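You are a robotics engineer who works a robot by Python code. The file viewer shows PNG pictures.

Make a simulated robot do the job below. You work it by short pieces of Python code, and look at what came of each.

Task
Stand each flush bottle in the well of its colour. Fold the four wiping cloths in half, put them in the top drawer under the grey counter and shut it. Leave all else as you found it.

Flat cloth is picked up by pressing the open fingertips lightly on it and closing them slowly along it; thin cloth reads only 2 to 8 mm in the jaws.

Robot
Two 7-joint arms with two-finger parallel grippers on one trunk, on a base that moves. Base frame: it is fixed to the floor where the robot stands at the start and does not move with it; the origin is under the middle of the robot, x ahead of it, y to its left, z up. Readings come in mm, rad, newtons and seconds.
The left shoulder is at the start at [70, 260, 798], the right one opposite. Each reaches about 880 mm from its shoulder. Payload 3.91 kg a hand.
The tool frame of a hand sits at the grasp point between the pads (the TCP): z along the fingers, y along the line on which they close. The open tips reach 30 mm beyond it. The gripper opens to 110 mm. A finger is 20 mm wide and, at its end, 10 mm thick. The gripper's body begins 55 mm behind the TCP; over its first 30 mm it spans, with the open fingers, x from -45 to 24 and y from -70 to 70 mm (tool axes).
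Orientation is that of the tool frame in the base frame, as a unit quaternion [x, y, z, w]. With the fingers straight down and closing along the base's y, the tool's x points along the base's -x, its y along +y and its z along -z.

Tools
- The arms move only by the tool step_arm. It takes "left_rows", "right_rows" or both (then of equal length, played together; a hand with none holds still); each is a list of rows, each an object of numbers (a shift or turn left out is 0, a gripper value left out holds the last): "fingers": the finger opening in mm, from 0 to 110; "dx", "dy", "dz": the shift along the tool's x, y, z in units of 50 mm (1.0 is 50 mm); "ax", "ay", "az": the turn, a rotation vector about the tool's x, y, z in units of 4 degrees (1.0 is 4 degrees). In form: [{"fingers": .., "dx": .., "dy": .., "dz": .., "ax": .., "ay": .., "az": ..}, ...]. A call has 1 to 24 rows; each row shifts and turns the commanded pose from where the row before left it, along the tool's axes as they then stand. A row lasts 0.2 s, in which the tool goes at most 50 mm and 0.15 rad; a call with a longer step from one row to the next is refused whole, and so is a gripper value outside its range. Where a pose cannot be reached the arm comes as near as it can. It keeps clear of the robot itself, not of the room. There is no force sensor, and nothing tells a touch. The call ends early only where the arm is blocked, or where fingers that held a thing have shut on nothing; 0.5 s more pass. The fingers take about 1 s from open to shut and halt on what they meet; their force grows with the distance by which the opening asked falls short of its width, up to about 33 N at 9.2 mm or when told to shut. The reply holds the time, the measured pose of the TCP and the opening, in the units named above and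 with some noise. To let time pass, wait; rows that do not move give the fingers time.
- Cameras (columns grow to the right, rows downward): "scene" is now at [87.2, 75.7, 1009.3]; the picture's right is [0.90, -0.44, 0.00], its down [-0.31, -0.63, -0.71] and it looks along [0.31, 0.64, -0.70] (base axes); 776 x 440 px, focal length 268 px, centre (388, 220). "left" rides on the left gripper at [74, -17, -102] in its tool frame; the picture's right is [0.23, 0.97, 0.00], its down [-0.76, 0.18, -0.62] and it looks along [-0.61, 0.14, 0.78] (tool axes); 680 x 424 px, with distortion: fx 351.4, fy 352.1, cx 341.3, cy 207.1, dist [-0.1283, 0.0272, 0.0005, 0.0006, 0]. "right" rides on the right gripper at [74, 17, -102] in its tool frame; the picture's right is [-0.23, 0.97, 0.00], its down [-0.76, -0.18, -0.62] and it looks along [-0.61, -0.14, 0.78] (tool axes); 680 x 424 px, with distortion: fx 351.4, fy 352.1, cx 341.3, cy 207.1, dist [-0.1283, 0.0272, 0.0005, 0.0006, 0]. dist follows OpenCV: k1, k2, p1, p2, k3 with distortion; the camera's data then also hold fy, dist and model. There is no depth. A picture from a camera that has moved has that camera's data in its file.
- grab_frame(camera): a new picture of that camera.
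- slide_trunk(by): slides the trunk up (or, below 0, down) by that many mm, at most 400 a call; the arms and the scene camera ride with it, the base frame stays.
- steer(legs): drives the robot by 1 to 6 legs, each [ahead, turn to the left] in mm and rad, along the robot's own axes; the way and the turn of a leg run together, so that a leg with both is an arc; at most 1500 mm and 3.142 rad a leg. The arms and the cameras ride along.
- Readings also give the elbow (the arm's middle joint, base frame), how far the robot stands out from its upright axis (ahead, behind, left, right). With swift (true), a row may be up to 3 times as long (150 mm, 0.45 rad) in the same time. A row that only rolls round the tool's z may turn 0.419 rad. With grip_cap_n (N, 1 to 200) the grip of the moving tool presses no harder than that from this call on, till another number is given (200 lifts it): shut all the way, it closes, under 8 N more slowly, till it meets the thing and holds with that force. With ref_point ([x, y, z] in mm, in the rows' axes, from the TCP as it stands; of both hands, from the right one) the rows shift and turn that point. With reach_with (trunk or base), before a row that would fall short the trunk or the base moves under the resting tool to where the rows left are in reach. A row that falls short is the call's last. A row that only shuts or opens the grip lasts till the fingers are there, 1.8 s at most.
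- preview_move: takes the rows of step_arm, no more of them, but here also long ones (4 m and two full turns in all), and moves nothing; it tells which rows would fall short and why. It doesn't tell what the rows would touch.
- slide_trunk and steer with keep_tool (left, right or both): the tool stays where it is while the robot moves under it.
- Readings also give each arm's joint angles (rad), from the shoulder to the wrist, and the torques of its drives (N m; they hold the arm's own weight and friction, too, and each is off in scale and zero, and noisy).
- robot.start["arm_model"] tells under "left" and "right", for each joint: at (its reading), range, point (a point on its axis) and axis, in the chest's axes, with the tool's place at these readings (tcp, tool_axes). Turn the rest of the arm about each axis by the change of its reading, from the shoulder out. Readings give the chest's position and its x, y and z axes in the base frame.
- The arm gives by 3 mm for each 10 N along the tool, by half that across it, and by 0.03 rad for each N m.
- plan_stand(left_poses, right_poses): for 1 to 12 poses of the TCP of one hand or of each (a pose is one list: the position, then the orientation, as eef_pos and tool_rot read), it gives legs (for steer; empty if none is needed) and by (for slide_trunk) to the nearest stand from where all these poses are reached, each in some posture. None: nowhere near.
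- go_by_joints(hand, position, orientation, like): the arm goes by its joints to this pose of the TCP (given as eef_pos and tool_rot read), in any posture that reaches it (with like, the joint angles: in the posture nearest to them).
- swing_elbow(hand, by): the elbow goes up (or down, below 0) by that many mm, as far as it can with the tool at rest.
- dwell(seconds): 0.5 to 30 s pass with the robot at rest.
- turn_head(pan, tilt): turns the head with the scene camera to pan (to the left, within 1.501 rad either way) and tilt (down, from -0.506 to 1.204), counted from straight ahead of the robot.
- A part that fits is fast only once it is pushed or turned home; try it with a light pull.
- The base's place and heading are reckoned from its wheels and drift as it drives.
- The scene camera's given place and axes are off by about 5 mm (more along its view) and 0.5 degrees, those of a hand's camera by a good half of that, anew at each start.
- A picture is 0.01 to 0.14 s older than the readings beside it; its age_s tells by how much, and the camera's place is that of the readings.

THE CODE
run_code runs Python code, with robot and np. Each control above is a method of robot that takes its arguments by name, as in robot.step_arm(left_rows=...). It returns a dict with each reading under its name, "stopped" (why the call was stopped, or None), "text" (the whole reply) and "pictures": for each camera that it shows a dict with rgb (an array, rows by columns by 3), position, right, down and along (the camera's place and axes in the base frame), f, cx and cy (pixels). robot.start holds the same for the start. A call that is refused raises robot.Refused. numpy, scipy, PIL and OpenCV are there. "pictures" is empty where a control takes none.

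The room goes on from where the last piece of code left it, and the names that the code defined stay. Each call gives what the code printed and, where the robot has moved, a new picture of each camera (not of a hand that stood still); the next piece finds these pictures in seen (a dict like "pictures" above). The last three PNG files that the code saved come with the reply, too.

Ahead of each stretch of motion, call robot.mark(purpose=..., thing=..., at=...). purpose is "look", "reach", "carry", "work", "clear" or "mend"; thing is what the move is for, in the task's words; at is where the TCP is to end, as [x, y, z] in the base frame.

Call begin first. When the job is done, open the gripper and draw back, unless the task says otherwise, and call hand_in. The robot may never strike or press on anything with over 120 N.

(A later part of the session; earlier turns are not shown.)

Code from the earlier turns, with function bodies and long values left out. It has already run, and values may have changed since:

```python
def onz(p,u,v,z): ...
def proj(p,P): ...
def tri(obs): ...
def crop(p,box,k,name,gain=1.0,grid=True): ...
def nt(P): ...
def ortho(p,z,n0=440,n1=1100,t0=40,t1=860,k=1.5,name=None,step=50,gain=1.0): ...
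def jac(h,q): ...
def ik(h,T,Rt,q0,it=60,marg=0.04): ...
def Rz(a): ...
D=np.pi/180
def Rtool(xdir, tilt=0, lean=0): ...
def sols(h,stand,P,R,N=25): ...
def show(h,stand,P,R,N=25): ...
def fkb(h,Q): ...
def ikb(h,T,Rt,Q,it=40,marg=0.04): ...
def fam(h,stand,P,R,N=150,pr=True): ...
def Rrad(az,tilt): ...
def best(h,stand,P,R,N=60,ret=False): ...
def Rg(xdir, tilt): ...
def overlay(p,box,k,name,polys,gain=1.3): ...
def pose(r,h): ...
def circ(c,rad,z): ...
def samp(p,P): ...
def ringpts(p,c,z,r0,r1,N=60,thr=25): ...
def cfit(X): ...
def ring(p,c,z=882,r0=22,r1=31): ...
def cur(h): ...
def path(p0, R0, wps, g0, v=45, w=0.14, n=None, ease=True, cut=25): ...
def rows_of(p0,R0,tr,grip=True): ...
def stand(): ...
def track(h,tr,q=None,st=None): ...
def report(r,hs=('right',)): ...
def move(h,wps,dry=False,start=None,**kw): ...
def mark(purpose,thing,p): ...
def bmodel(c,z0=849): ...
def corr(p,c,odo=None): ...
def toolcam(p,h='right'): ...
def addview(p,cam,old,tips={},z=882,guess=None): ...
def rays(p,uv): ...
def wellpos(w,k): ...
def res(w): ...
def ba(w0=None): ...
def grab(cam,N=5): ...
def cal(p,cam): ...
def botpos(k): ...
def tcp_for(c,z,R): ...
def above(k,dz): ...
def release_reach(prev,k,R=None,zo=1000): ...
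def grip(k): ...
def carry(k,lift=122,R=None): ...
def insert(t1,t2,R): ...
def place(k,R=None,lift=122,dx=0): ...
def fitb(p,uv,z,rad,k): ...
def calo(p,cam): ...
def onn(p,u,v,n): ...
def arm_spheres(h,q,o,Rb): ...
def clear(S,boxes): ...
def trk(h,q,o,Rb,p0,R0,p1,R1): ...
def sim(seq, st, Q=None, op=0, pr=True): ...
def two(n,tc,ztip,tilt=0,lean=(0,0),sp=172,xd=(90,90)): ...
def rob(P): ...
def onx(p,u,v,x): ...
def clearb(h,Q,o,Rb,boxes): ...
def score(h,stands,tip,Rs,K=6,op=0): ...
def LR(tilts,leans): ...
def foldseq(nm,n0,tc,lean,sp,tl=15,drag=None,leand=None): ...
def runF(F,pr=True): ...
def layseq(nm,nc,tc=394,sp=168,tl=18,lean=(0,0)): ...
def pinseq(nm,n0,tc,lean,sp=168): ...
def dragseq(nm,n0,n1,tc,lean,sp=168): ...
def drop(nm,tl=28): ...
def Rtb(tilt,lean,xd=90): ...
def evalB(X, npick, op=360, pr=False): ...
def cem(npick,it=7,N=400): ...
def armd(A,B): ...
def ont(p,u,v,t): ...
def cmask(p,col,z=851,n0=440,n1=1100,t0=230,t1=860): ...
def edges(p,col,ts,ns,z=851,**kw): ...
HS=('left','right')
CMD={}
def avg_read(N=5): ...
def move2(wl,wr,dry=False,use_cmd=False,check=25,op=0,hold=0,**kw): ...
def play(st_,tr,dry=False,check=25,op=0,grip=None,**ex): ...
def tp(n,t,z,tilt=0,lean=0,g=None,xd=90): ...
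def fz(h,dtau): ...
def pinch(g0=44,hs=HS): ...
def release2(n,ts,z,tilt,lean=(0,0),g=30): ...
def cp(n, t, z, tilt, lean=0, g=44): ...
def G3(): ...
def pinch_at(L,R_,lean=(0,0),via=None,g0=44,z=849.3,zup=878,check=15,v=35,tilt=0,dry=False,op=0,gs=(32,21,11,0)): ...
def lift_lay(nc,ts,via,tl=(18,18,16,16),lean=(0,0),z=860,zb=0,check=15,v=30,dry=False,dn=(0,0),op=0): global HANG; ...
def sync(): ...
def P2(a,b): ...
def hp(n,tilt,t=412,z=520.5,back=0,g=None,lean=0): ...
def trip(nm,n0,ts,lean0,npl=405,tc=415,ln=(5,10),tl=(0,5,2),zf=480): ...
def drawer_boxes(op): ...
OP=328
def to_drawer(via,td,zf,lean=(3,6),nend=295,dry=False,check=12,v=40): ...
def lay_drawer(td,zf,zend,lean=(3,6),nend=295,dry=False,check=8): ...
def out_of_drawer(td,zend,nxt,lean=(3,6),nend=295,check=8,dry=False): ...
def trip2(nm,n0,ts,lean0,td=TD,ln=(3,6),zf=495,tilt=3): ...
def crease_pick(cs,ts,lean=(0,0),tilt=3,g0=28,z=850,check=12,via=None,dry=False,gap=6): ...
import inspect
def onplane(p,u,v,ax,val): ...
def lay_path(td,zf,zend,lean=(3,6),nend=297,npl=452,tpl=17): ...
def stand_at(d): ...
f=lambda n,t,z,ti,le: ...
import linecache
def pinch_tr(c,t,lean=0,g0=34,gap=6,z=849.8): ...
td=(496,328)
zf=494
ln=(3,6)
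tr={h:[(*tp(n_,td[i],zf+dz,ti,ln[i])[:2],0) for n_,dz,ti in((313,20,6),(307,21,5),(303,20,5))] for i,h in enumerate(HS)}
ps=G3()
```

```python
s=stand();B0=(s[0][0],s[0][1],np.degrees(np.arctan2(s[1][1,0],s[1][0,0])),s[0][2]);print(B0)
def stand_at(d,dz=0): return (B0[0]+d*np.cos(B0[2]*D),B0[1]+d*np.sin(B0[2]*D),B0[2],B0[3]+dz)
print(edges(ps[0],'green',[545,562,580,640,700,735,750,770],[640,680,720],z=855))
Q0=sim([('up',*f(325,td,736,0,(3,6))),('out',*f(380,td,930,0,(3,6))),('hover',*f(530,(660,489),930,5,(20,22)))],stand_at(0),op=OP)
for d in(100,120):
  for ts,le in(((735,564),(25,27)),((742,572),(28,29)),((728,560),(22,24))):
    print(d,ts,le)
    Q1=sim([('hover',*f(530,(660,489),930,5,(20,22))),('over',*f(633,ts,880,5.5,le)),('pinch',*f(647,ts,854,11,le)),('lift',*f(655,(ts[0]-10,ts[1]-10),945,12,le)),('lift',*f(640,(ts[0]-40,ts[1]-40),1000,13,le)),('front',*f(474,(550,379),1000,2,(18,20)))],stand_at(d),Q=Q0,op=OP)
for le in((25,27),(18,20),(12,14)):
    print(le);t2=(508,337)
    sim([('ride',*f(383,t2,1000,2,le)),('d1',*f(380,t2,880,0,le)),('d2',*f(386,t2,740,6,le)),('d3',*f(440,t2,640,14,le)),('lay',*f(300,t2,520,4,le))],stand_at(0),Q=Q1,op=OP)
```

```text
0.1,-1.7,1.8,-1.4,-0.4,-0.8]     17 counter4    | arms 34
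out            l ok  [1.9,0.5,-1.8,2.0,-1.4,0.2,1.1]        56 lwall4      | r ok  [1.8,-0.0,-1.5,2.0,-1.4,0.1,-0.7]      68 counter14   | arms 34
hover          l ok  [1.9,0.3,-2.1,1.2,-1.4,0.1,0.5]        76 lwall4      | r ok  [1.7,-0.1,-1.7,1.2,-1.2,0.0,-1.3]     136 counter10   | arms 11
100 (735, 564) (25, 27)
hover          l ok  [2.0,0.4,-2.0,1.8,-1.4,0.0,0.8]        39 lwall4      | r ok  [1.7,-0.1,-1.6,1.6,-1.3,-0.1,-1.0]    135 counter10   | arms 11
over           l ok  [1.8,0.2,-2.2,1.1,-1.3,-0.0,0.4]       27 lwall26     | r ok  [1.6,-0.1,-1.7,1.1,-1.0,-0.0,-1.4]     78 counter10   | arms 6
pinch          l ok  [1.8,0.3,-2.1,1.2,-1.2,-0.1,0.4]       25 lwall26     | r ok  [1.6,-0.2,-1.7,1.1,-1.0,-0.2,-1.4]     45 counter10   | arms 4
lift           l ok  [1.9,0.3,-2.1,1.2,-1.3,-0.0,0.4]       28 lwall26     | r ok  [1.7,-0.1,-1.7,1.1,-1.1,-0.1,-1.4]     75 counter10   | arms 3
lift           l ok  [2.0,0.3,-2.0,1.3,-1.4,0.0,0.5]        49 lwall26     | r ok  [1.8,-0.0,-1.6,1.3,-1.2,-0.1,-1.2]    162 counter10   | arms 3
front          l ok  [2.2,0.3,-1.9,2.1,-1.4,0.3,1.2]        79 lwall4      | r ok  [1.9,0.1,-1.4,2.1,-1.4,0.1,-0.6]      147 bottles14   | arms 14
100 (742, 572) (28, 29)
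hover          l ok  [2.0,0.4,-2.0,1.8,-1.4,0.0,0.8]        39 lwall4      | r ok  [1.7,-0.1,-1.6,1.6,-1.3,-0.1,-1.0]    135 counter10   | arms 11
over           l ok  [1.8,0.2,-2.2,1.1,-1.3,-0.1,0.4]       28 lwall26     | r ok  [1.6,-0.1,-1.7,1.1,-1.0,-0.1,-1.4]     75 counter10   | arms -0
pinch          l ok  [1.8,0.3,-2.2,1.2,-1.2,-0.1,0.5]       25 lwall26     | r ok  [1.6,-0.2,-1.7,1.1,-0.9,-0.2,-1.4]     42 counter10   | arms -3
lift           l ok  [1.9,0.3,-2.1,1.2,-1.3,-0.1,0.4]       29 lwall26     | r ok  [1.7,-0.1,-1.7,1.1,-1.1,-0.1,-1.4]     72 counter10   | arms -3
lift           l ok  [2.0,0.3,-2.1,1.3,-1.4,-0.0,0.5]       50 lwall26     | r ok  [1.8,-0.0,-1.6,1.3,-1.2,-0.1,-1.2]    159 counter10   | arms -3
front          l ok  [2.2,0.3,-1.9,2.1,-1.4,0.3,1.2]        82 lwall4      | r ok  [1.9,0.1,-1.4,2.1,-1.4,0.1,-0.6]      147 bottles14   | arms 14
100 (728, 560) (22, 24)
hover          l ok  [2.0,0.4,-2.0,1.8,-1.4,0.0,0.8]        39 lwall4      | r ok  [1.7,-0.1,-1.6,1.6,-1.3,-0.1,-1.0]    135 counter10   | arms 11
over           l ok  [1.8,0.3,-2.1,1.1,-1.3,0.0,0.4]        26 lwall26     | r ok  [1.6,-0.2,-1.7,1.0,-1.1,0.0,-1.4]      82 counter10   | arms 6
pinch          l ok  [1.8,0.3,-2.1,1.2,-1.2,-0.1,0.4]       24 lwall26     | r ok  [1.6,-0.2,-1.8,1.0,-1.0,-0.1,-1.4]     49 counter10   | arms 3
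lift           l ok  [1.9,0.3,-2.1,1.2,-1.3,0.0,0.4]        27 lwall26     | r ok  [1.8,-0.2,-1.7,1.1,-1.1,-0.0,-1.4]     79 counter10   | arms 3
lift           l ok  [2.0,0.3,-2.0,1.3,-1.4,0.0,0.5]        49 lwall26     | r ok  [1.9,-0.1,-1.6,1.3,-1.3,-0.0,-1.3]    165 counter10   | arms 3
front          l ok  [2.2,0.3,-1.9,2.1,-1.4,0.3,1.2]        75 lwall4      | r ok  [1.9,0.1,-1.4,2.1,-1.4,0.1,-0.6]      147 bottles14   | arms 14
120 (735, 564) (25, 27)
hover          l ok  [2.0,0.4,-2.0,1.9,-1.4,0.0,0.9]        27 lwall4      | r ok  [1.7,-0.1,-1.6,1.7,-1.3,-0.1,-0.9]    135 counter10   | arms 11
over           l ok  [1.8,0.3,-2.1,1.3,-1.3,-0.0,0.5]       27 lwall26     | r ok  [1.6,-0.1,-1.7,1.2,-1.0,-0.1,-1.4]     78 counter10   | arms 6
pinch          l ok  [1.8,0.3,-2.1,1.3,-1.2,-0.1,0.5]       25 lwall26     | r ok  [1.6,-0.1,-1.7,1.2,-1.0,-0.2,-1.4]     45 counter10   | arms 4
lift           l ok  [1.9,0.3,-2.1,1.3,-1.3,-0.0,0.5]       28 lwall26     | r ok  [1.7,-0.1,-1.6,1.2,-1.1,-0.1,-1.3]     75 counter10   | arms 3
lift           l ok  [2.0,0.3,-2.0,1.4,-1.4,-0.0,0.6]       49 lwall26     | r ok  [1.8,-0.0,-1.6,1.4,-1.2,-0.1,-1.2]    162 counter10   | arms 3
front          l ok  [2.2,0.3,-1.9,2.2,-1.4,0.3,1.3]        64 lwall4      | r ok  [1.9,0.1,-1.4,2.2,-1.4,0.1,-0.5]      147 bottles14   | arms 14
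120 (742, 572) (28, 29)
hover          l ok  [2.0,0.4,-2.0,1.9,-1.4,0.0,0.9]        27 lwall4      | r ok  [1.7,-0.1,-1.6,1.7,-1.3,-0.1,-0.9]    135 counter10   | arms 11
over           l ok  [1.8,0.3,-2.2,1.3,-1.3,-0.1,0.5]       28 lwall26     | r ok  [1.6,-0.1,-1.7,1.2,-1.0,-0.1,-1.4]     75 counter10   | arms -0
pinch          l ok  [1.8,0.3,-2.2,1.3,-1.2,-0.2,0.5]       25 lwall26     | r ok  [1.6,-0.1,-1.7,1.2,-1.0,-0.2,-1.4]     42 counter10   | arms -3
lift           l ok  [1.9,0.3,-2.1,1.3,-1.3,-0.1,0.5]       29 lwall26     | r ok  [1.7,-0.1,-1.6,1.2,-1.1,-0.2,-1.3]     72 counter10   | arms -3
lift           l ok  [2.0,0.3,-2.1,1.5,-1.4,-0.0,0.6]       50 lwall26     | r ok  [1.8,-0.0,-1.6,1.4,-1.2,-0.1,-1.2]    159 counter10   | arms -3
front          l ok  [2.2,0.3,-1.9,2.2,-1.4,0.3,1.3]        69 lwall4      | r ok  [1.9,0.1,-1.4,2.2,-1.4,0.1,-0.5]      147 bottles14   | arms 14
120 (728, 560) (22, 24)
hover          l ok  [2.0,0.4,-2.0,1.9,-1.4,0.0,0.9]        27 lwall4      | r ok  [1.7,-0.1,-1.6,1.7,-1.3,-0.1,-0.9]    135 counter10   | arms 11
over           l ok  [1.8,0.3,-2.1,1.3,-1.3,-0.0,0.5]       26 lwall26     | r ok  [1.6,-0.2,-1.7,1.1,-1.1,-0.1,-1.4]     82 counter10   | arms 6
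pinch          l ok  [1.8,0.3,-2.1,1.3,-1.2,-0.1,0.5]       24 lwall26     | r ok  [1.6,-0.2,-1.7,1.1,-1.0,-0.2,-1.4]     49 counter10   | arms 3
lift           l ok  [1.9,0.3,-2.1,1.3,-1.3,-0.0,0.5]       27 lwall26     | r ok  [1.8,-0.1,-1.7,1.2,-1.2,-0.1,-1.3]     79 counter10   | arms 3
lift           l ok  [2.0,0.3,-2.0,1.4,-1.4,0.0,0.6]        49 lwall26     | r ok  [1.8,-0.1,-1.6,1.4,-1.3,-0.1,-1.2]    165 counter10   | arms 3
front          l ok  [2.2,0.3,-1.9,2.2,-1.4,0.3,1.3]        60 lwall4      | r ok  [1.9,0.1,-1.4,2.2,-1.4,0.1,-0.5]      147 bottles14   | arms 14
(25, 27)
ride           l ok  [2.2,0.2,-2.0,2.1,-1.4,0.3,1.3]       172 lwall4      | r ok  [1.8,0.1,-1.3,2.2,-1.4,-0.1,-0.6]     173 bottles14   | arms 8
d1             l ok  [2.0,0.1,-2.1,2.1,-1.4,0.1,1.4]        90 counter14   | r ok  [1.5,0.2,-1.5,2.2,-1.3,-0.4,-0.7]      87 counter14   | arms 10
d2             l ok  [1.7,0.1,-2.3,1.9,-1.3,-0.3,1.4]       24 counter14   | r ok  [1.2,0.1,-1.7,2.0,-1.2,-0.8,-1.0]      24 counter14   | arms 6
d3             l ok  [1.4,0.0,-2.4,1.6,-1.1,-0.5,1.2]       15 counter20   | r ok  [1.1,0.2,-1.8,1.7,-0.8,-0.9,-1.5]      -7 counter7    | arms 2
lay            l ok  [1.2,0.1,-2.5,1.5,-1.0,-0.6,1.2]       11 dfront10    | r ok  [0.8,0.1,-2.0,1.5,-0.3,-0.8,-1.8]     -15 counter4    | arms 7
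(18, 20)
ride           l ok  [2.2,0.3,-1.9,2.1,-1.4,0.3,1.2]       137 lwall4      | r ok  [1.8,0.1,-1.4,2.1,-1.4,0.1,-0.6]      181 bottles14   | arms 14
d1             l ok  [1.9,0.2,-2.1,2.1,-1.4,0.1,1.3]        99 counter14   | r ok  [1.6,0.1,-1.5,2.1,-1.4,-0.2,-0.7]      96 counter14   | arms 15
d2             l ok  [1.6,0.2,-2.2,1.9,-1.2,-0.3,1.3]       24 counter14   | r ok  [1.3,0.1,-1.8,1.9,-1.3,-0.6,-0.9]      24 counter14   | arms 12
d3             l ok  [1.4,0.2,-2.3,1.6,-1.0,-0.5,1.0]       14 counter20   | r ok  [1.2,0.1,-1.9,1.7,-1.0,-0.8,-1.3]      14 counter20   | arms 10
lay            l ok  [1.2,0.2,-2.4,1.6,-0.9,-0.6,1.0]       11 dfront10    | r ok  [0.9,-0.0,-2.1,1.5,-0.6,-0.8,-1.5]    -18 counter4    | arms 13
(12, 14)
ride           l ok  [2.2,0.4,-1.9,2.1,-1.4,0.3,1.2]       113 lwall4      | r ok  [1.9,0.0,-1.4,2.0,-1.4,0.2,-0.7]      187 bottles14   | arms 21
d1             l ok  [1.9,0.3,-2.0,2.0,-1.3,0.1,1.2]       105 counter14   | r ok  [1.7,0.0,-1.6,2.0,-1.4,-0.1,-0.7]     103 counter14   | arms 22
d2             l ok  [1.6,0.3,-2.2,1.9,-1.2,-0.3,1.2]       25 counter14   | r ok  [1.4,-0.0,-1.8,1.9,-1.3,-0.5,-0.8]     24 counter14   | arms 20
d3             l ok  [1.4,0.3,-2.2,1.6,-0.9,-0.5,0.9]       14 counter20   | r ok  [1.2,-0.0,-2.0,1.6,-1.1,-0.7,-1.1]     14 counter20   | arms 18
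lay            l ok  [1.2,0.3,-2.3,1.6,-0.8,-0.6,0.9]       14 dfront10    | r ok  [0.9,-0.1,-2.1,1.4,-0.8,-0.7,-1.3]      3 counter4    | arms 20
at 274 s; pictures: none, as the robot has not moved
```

```python
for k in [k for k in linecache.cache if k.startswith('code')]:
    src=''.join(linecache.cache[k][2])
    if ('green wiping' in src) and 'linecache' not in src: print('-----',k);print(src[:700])
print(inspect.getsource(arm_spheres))
print(edges(ps[0],'green',[545,562,580,640,700,735,750,770],[640,680,720],z=855))
for ts,le in(((740,560),(25,25)),((738,560),(23,23)),((736,558),(22,24)),((742,560),(26,28)),((730,556),(19,20))):
    print(ts,le)
    Q1=sim([('over',*f(633,ts,880,5.5,le)),('pinch',*f(647,ts,854,11,le))],stand_at(100),Q=Q0,op=OP)
```

```text
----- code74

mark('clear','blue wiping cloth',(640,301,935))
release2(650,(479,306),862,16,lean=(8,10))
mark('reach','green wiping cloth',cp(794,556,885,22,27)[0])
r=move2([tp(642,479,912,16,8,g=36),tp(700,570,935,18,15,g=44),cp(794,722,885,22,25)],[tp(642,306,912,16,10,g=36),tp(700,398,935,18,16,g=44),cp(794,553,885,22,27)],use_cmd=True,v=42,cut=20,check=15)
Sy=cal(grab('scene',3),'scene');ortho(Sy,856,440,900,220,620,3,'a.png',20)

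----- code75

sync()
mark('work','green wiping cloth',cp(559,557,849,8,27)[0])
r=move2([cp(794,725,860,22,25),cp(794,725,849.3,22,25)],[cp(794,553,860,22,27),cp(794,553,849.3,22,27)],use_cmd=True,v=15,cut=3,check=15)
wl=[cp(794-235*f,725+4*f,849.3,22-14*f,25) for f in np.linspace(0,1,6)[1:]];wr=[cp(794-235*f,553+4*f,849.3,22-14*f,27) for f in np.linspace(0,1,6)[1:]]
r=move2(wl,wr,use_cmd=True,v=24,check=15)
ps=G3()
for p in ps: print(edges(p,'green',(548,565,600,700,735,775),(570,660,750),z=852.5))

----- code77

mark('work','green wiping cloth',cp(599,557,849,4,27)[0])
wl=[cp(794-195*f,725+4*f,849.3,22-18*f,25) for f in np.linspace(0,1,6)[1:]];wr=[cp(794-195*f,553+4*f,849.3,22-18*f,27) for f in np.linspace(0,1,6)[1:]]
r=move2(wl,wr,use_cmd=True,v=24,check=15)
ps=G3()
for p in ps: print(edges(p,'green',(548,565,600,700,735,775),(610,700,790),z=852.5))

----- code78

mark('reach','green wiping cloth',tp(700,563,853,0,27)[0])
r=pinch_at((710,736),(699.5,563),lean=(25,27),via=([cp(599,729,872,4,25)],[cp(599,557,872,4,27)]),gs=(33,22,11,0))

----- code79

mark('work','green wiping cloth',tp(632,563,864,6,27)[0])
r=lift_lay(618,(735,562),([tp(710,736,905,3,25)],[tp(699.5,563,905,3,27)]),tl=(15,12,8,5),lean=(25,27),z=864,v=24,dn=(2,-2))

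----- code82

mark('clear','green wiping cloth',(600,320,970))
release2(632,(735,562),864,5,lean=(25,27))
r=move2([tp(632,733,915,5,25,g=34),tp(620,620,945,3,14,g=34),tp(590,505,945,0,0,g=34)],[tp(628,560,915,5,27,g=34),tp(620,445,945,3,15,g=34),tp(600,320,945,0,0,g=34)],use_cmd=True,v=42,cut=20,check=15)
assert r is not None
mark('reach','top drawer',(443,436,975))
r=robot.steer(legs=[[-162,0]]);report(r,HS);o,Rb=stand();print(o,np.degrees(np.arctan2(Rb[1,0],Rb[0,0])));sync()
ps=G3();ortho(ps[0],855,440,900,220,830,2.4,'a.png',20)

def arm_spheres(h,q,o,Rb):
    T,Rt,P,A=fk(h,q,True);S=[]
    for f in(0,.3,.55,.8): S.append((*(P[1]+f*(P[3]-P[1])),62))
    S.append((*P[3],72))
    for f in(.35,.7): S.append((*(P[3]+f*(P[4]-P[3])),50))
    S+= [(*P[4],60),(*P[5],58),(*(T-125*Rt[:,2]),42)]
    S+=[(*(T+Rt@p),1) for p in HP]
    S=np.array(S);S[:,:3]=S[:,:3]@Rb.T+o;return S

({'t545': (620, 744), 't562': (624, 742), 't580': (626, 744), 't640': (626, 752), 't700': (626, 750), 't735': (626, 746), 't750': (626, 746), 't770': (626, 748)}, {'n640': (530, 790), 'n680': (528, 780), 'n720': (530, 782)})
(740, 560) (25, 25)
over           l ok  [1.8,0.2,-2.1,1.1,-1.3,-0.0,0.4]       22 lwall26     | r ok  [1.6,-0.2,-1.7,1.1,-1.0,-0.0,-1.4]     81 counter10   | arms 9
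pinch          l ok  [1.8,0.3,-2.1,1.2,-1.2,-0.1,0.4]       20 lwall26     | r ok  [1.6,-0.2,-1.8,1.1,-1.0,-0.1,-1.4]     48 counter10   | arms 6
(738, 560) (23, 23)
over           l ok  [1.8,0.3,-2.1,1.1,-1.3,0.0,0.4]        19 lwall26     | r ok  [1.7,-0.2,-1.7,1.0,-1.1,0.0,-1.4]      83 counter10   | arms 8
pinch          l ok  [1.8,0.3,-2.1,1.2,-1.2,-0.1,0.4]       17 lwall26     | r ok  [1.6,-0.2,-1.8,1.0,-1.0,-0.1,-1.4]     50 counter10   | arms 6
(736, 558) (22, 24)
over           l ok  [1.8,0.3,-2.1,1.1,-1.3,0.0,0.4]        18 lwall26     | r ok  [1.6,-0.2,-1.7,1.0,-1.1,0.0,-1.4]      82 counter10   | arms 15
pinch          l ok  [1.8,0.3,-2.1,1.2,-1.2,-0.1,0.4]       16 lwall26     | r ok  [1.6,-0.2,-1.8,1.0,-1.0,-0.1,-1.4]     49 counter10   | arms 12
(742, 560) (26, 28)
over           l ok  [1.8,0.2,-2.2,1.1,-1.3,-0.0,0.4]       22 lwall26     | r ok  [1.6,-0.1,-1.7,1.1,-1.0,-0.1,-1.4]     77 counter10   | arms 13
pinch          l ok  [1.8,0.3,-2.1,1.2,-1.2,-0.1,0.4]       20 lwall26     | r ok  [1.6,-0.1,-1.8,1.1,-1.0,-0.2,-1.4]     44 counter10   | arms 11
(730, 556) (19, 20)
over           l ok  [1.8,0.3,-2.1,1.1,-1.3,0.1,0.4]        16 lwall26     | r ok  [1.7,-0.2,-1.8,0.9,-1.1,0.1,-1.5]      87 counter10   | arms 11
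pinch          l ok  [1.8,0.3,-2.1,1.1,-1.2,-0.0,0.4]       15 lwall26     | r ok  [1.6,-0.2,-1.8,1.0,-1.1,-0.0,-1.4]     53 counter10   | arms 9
at 274 s; pictures: none, as the robot has not moved
```

```python
mark('clear','orange wiping cloth',(380,412,960))
r=move2(*[[tp(301,td[i],516,4,ln[i],30)] for i in(0,1)],use_cmd=True,n=2,ease=False,hold=2,check=8,op=OP)
if r is not None:
    hv=[(530,672,21),(530,497,23)]
    W=[[tp(300,td[i],560,3,ln[i],30),tp(318,td[i],736,0,ln[i],30),tp(378,td[i]+(12,8)[i],925,0,(6,9)[i],30),tp(hv[i][0],hv[i][1],930,5,hv[i][2],30)] for i in(0,1)]
    mark('reach','green wiping cloth',(621,620,958))
    r=move2(*W,use_cmd=True,v=44,cut=35,check=8,op=OP)
ps=G3()
ortho(ps[0],503,180,560,200,640,2,'o.png')
```

```text
4 rows left: ik True clear (16, 'dfront10') q [1.1, 0.4, -2.1, 1.6, -0.8, -0.5, 0.6] right: ik True clear (12, 'counter4') q [0.9, -0.2, -2.0, 1.3, -1.0, -0.6, -1.3] arms 34 
left t=274.9 [297.2 493.7 547.6] grip 30.3 q [1.08, 0.45, -2.14, 1.61, -0.76, -0.56, 0.64] elbow [200.5 649.5 967. ]
right t=274.9 [297.4 323.3 546.7] grip 30.0 q [0.92, -0.19, -2.05, 1.28, -0.98, -0.63, -1.25] elbow [419.9 130.7 915. ]
   left err [-1.7 -0.7  1.7] 0.006 tip z 517.7 tau [18.15, 2.44, 4.25, 2.51]
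   right err [-1.5 -1.6  0.9] 0.010 tip z 517.0 tau [14.83, -7.8, 7.17, 2.93]
16 rows left: ik True clear (36, 'dfront10') q [1.9, 0.3, -2.1, 1.2, -1.4, 0.1, 0.4] right: ik True clear (14, 'counter4') q [1.7, -0.1, -1.6, 1.2, -1.2, 0.0, -1.4] arms 13 
left t=278.6 [524.6 659.9 960.3] grip 30.3 q [1.98, 0.24, -2.27, 1.27, -1.23, 0.18, 0.52] elbow [ 276.9  601.8 1276. ]
right t=278.6 [525.  485.  959.7] grip 30.0 q [1.84, -0.14, -1.86, 1.23, -0.99, 0.16, -1.23] elbow [ 497.2  147.5 1238. ]
   left err [-2.8 -1.4  2.4] 0.004 tip z 932.4 tau [25.1, -0.1, 4.3, -4.78]
   right err [-2.4 -0.3  2.2] 0.006 tip z 932.2 tau [22.5, 2.32, 8.53, -1.83]
at 279 s; pictures: scene, right, left, o.png
```

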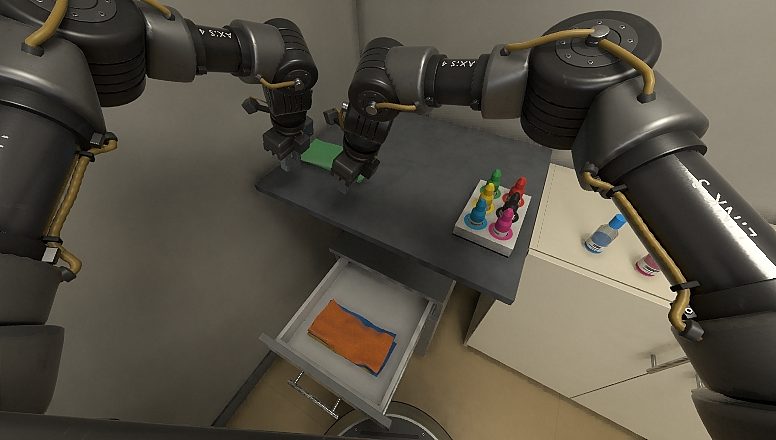

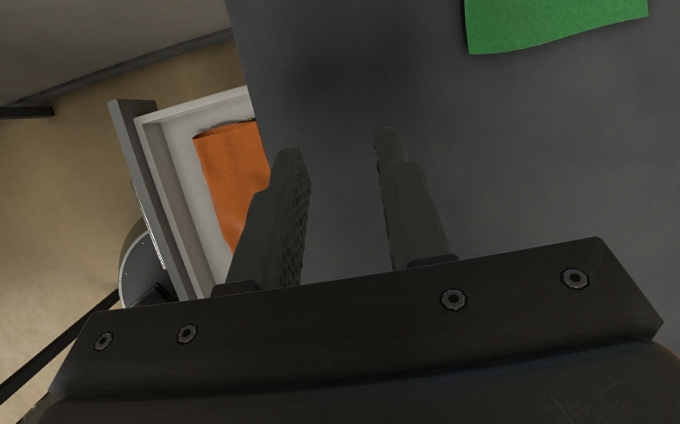

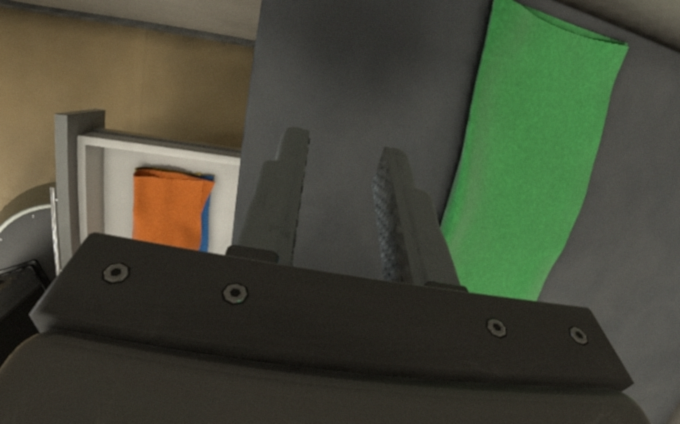

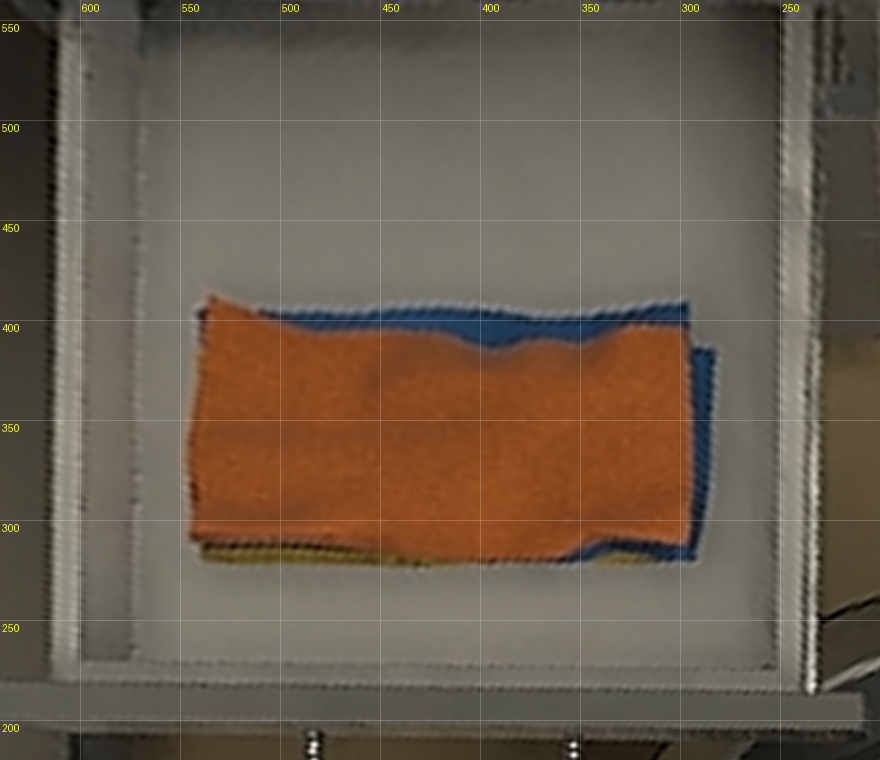

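```python
S=cal(grab('scene',6),'scene');L=cal(grab('left',6),'left');R_=cal(grab('right',6),'right')
crop(S,(298,288,408,385),10,'a.png',1.3);crop(L,(120,155,230,255),10,'b.png',1.2);crop(R_,(180,105,280,260),7,'c.png',1.3)
```

```text
at 279 s; pictures: a.png, b.png, c.png
```

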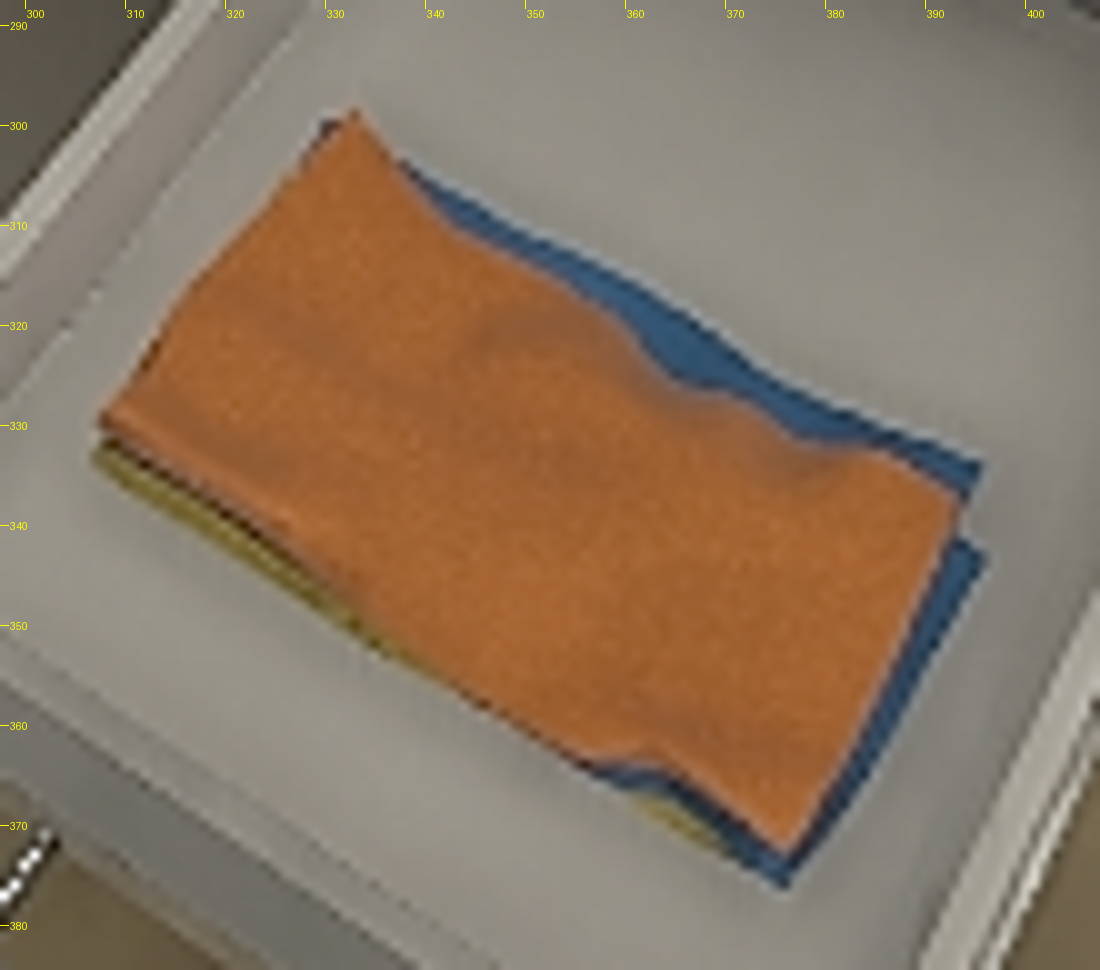

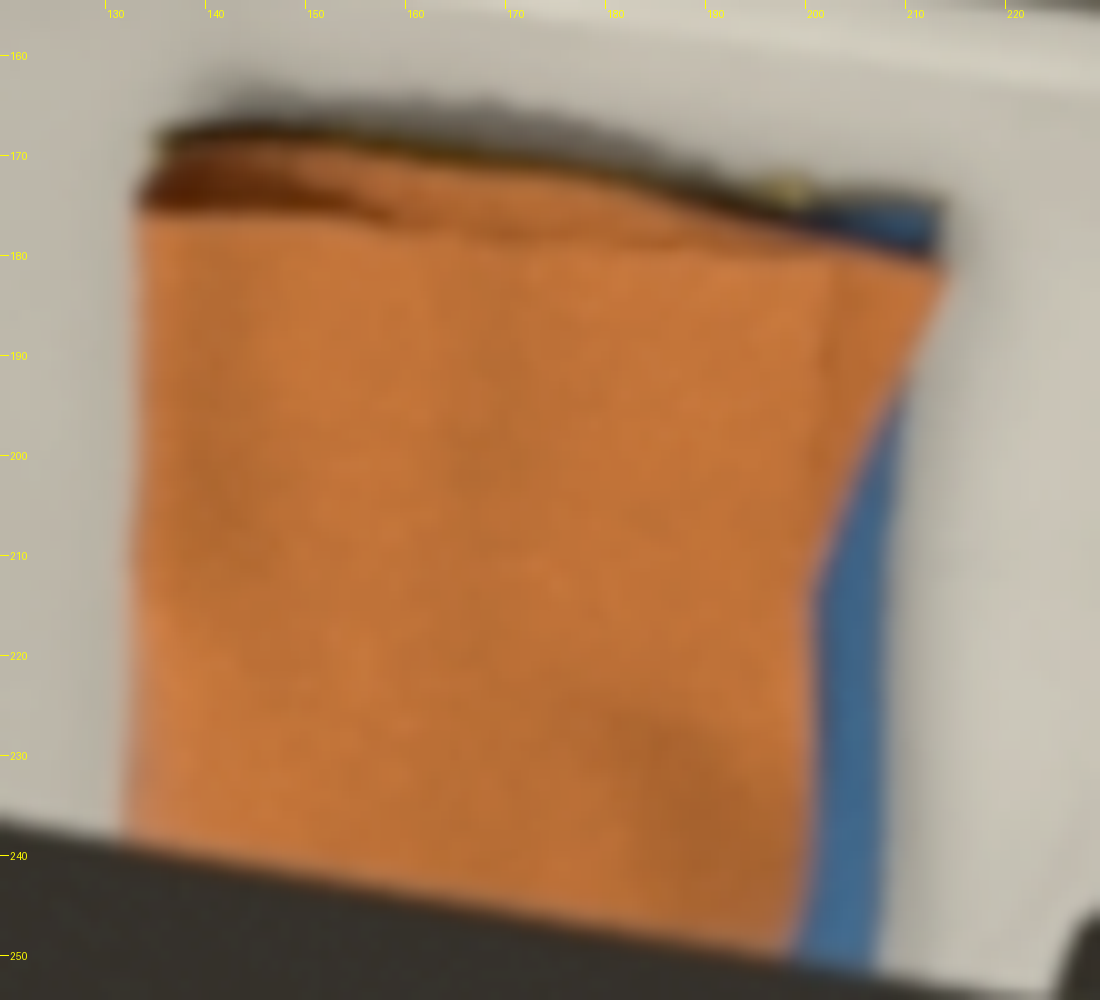

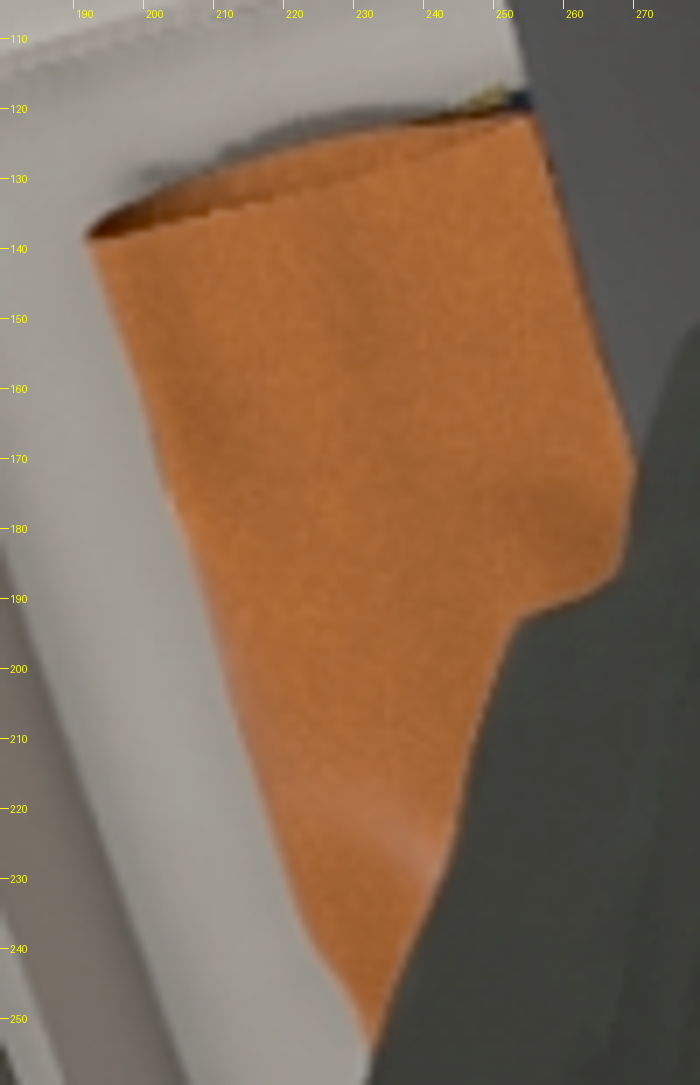

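```python
Q1=sim([('ride',*f(618,(713,539),932,5,(21,23)))],stand_at(100),op=OP)
mark('reach','green wiping cloth',(618,615,958))
r=robot.steer(legs=[[100,0]]);report(r,HS);sync()
s=stand();print(s[0],np.degrees(np.arctan2(s[1][1,0],s[1][0,0])))
import time;time.sleep(0.6)
ps=G3()
for p in ps: print(edges(p,'green',[540,549,560,580,640,700,724,735,750,770],[640,680,720],z=856))
ortho(ps[1],856,580,780,640,820,3,'a.png');ortho(ps[2],856,580,780,480,660,3,'b.png')
```

```text
ride           l ok  [2.0,0.2,-2.3,1.3,-1.2,0.2,0.5]        39 lwall26     | r ok  [1.8,-0.1,-1.9,1.2,-1.0,0.2,-1.2]     136 counter10   | arms 12
left t=280.5 [615.2 700.9 961.4] grip 30.3 q [1.98, 0.24, -2.27, 1.28, -1.23, 0.18, 0.52] elbow [ 368.3  643.4 1276. ]
right t=280.5 [615.2 526.1 960.7] grip 30.0 q [1.84, -0.14, -1.86, 1.23, -0.99, 0.15, -1.22] elbow [ 589.6  188.7 1238. ]
[ 123.2  169.  1147.2] 24.89263723895615
({'t540': (620, 744), 't549': (620, 744), 't560': (622, 738), 't580': (626, 742), 't640': (626, 708), 't700': (626, 748), 't724': (626, 746), 't735': (626, 746), 't750': (626, 744), 't770': (624, 746)}, {'n640': (530, 788), 'n680': (528, 778), 'n720': (528, 780)})
({'t540': None, 't549': None, 't560': None, 't580': None, 't640': (626, 752), 't700': (624, 748), 't724': (622, 744), 't735': (622, 744), 't750': (622, 744), 't770': (622, 744)}, {'n640': (616, 778), 'n680': (612, 780), 'n720': (656, 780)})
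({'t540': (614, 740), 't549': (616, 740), 't560': (616, 740), 't580': (620, 740), 't640': None, 't700': None, 't724': None, 't735': None, 't750': None, 't770': None}, {'n640': (540, 620), 'n680': (530, 610), 'n720': (532, 602)})
at 280 s; pictures: scene, right, left, a.png, b.png
```

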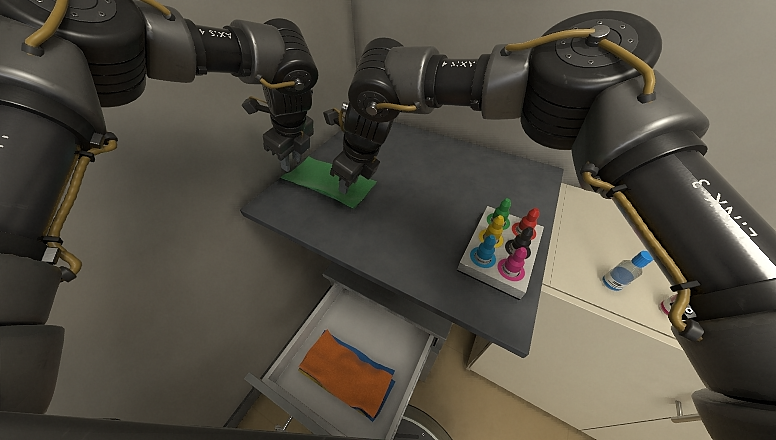

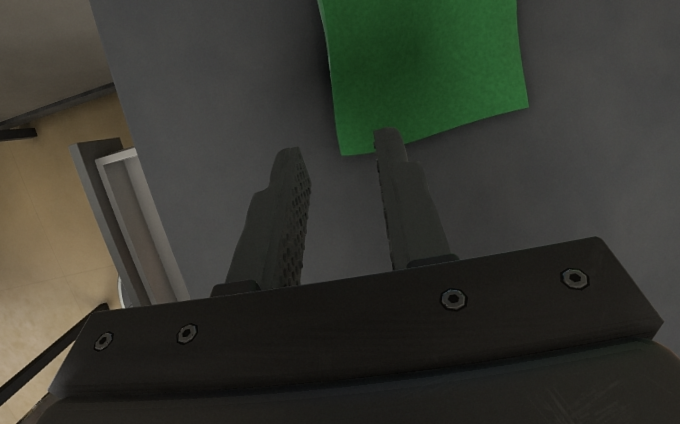

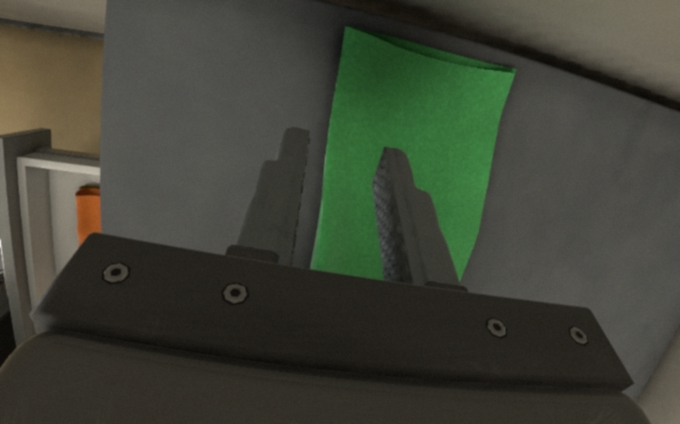

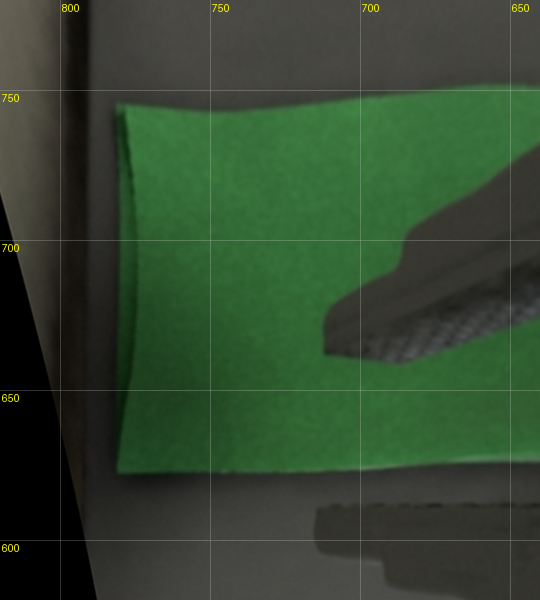

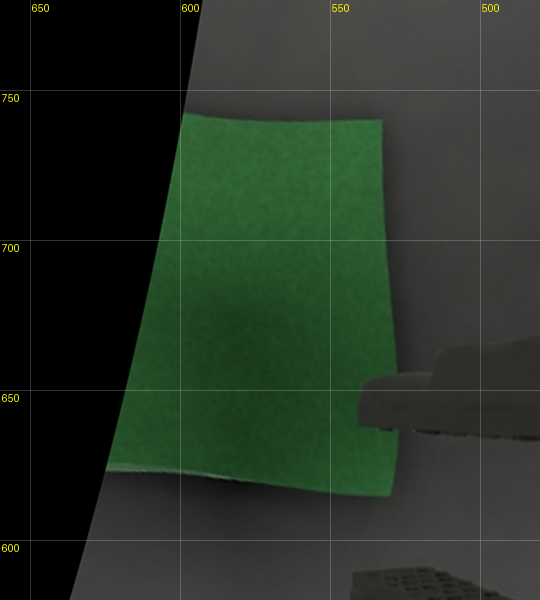

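```python
r=robot.dwell(seconds=0.5);report(r,HS);sync()
ps=G3()
crop(ps[0],(270,150,390,220),10,'c.png',1.3);crop(ps[1],(320,10,530,110),6,'a.png',1.5)
X,e=tri([(ps[0],279.5,177.5),(ps[1],345,26)]);print('L nose',nt(X),e)
X,e=tri([(ps[0],353.5,208),(ps[2],342,155)]);print('R nose',nt(X),e)
for p in ps[1:]: print(edges(p,'green',[540,549,560,724,735],[640],z=858))
```

```text
left t=281.0 [616.2 701.6 960.4] grip 30.3 q [1.98, 0.24, -2.27, 1.28, -1.23, 0.18, 0.52] elbow [ 368.6  644.3 1276. ]
right t=281.0 [616.3 526.5 959.9] grip 30.0 q [1.84, -0.14, -1.86, 1.23, -0.99, 0.15, -1.22] elbow [ 589.6  188.7 1238. ]
L nose [622.  781.2 858.5] [1.1, 1.1]
R nose [617.2 529.9 860. ] [1.3, 1.3]
({'t540': None, 't549': None, 't560': None, 't724': (622, 744), 't735': (622, 742)}, {'n640': (618, 778)})
({'t540': (614, 738), 't549': (616, 738), 't560': (616, 738), 't724': None, 't735': None}, {'n640': (540, 620)})
at 281 s; pictures: scene, c.png, a.png
```

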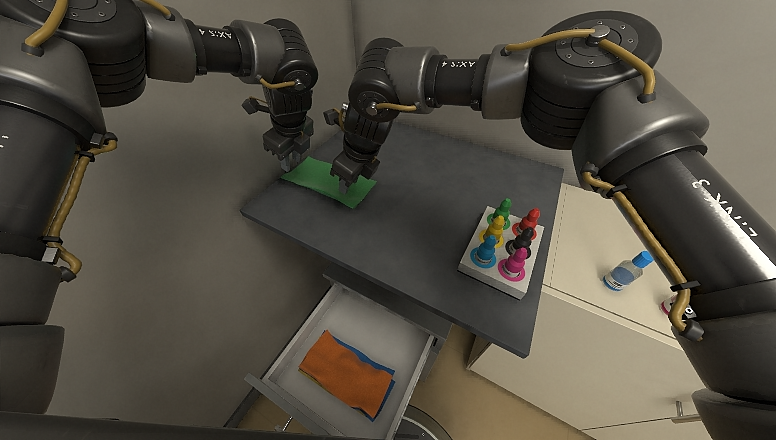

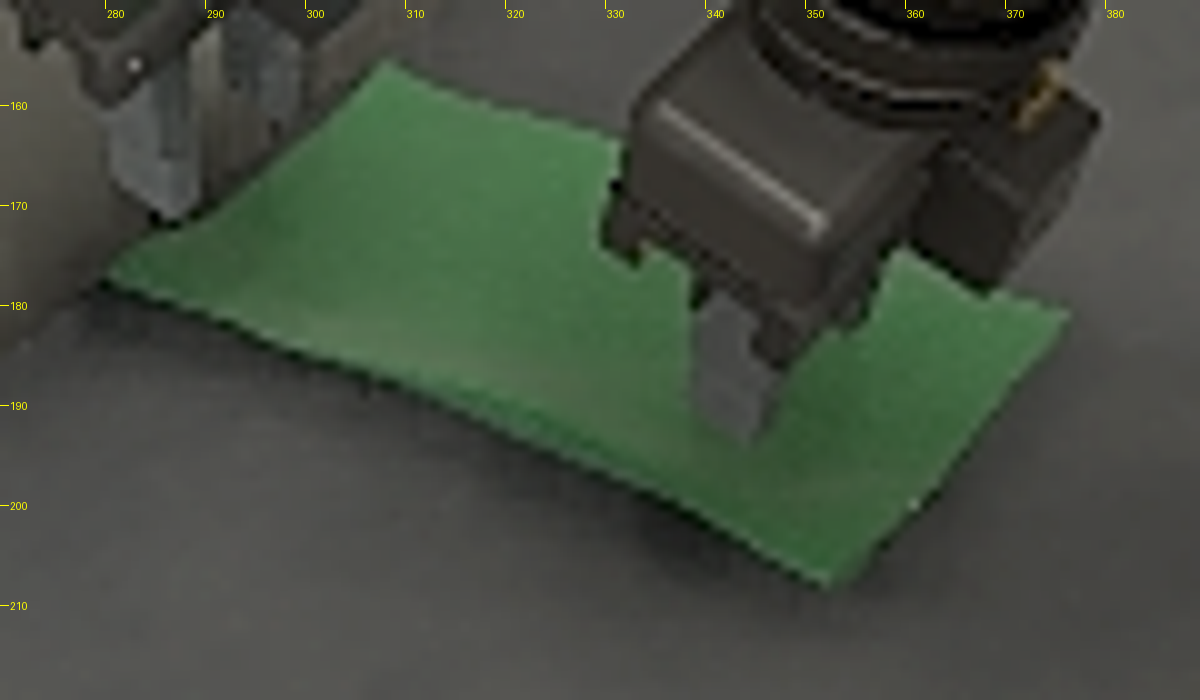

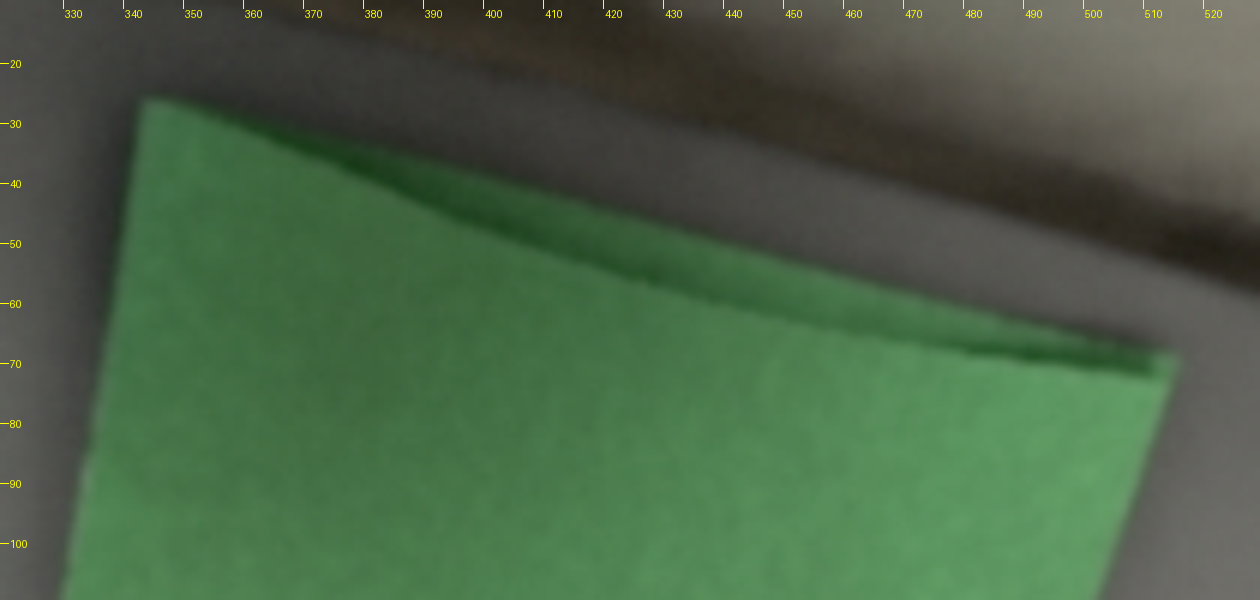

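```python
def pinch_tr(c,t,lean=0,g0=28,gap=7,z=850,tis=(8,7,5.5,4.5)):
    zz=z+9*abs(np.sin(lean*D));far=c-gap+g0
    def P(g,ti,dz=0,gc=None):
        p,R,_=tp(far-max(g,6)/2*np.cos(ti*D),t,zz+dz,ti,lean);return (p,R,g if gc is None else gc)
    tr=[P(g0,tis[-1],6),P(g0,tis[-1])]
    gs=list(np.arange(g0-4,9,-4.0))+[0,0];prev=g0
    for g in gs:
        ga=max(prev,6);ti=float(np.interp(ga,[6,12,20,28],tis));tr.append(P(ga,ti,0,g));prev=g
    return tr+tr[-1:]
tg=(733,559);lg=(23,25);cg=(622.5,616.5)
W=[[tp(cg[i]+7,tg[i]-2,890,4.5,lg[i],27),tp(cg[i]+7,tg[i],870,4.5,lg[i],27)] for i in(0,1)]
mark('reach','green wiping cloth',(637,634,882))
r=move2(*W,use_cmd=True,v=28,cut=10,check=12,op=OP)
if r is not None:
    r=play({h:CMD[h] for h in HS},{h:pinch_tr(cg[i],tg[i],lg[i]) for i,h in enumerate(HS)},check=12,op=OP,grip_cap_n=200)
ps=G3()
crop(ps[1],(270,0,560,220),4,'a.png',1.6);crop(ps[2],(260,20,560,260),4,'b.png',1.6);crop(ps[0],(270,140,390,220),10,'c.png',1.3)
```

```text
4 rows left: ik True clear (24, 'lwall26') q [1.8, 0.2, -2.3, 1.2, -1.2, 0.1, 0.5] right: ik True clear (72, 'counter10') q [1.7, -0.2, -1.9, 1.1, -0.9, 0.1, -1.3] arms 12 
left t=282.2 [627.6 721.3 896.7] grip 27.4 q [1.84, 0.21, -2.31, 1.15, -1.17, 0.12, 0.48] elbow [ 386.9  642.  1228. ]
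right t=282.2 [621.7 546.4 896.9] grip 27.0 q [1.71, -0.18, -1.91, 1.13, -0.88, 0.09, -1.28] elbow [ 588.6  203.8 1189. ]
   left err [ 0.5  0.  -0.8] 0.006 tip z 869.2 tau [26.98, 1.02, 3.96, -4.36]
   right err [ 0.6  0.1 -0.2] 0.005 tip z 869.8 tau [23.42, 1.41, 8.19, -1.49]
9 rows left: ik True clear (23, 'lwall26') q [1.8, 0.2, -2.3, 1.2, -1.1, 0.1, 0.5] right: ik True clear (51, 'counter10') q [1.7, -0.2, -1.9, 1.1, -0.9, 0.0, -1.3] arms 11 
left t=284.6 [634.3 721.  884. ] grip 3.7 q [1.8, 0.24, -2.25, 1.15, -1.15, 0.03, 0.48] elbow [ 383.6  650.6 1212. ]
right t=284.6 [626.8 546.6 884.2] grip 4.1 q [1.69, -0.19, -1.94, 1.12, -0.87, 0.04, -1.28] elbow [ 586.8  207.8 1181. ]
   left err [-2.1 -0.4  3.1] 0.007 tip z 856.7 tau [23.95, -0.27, 4.54, -3.46]
   right err [-3.6  0.2  3.5] 0.009 tip z 857.3 tau [20.25, 3.04, 4.86, -3.08]
at 285 s; pictures: scene, right, left, a.png, b.png, c.png
```

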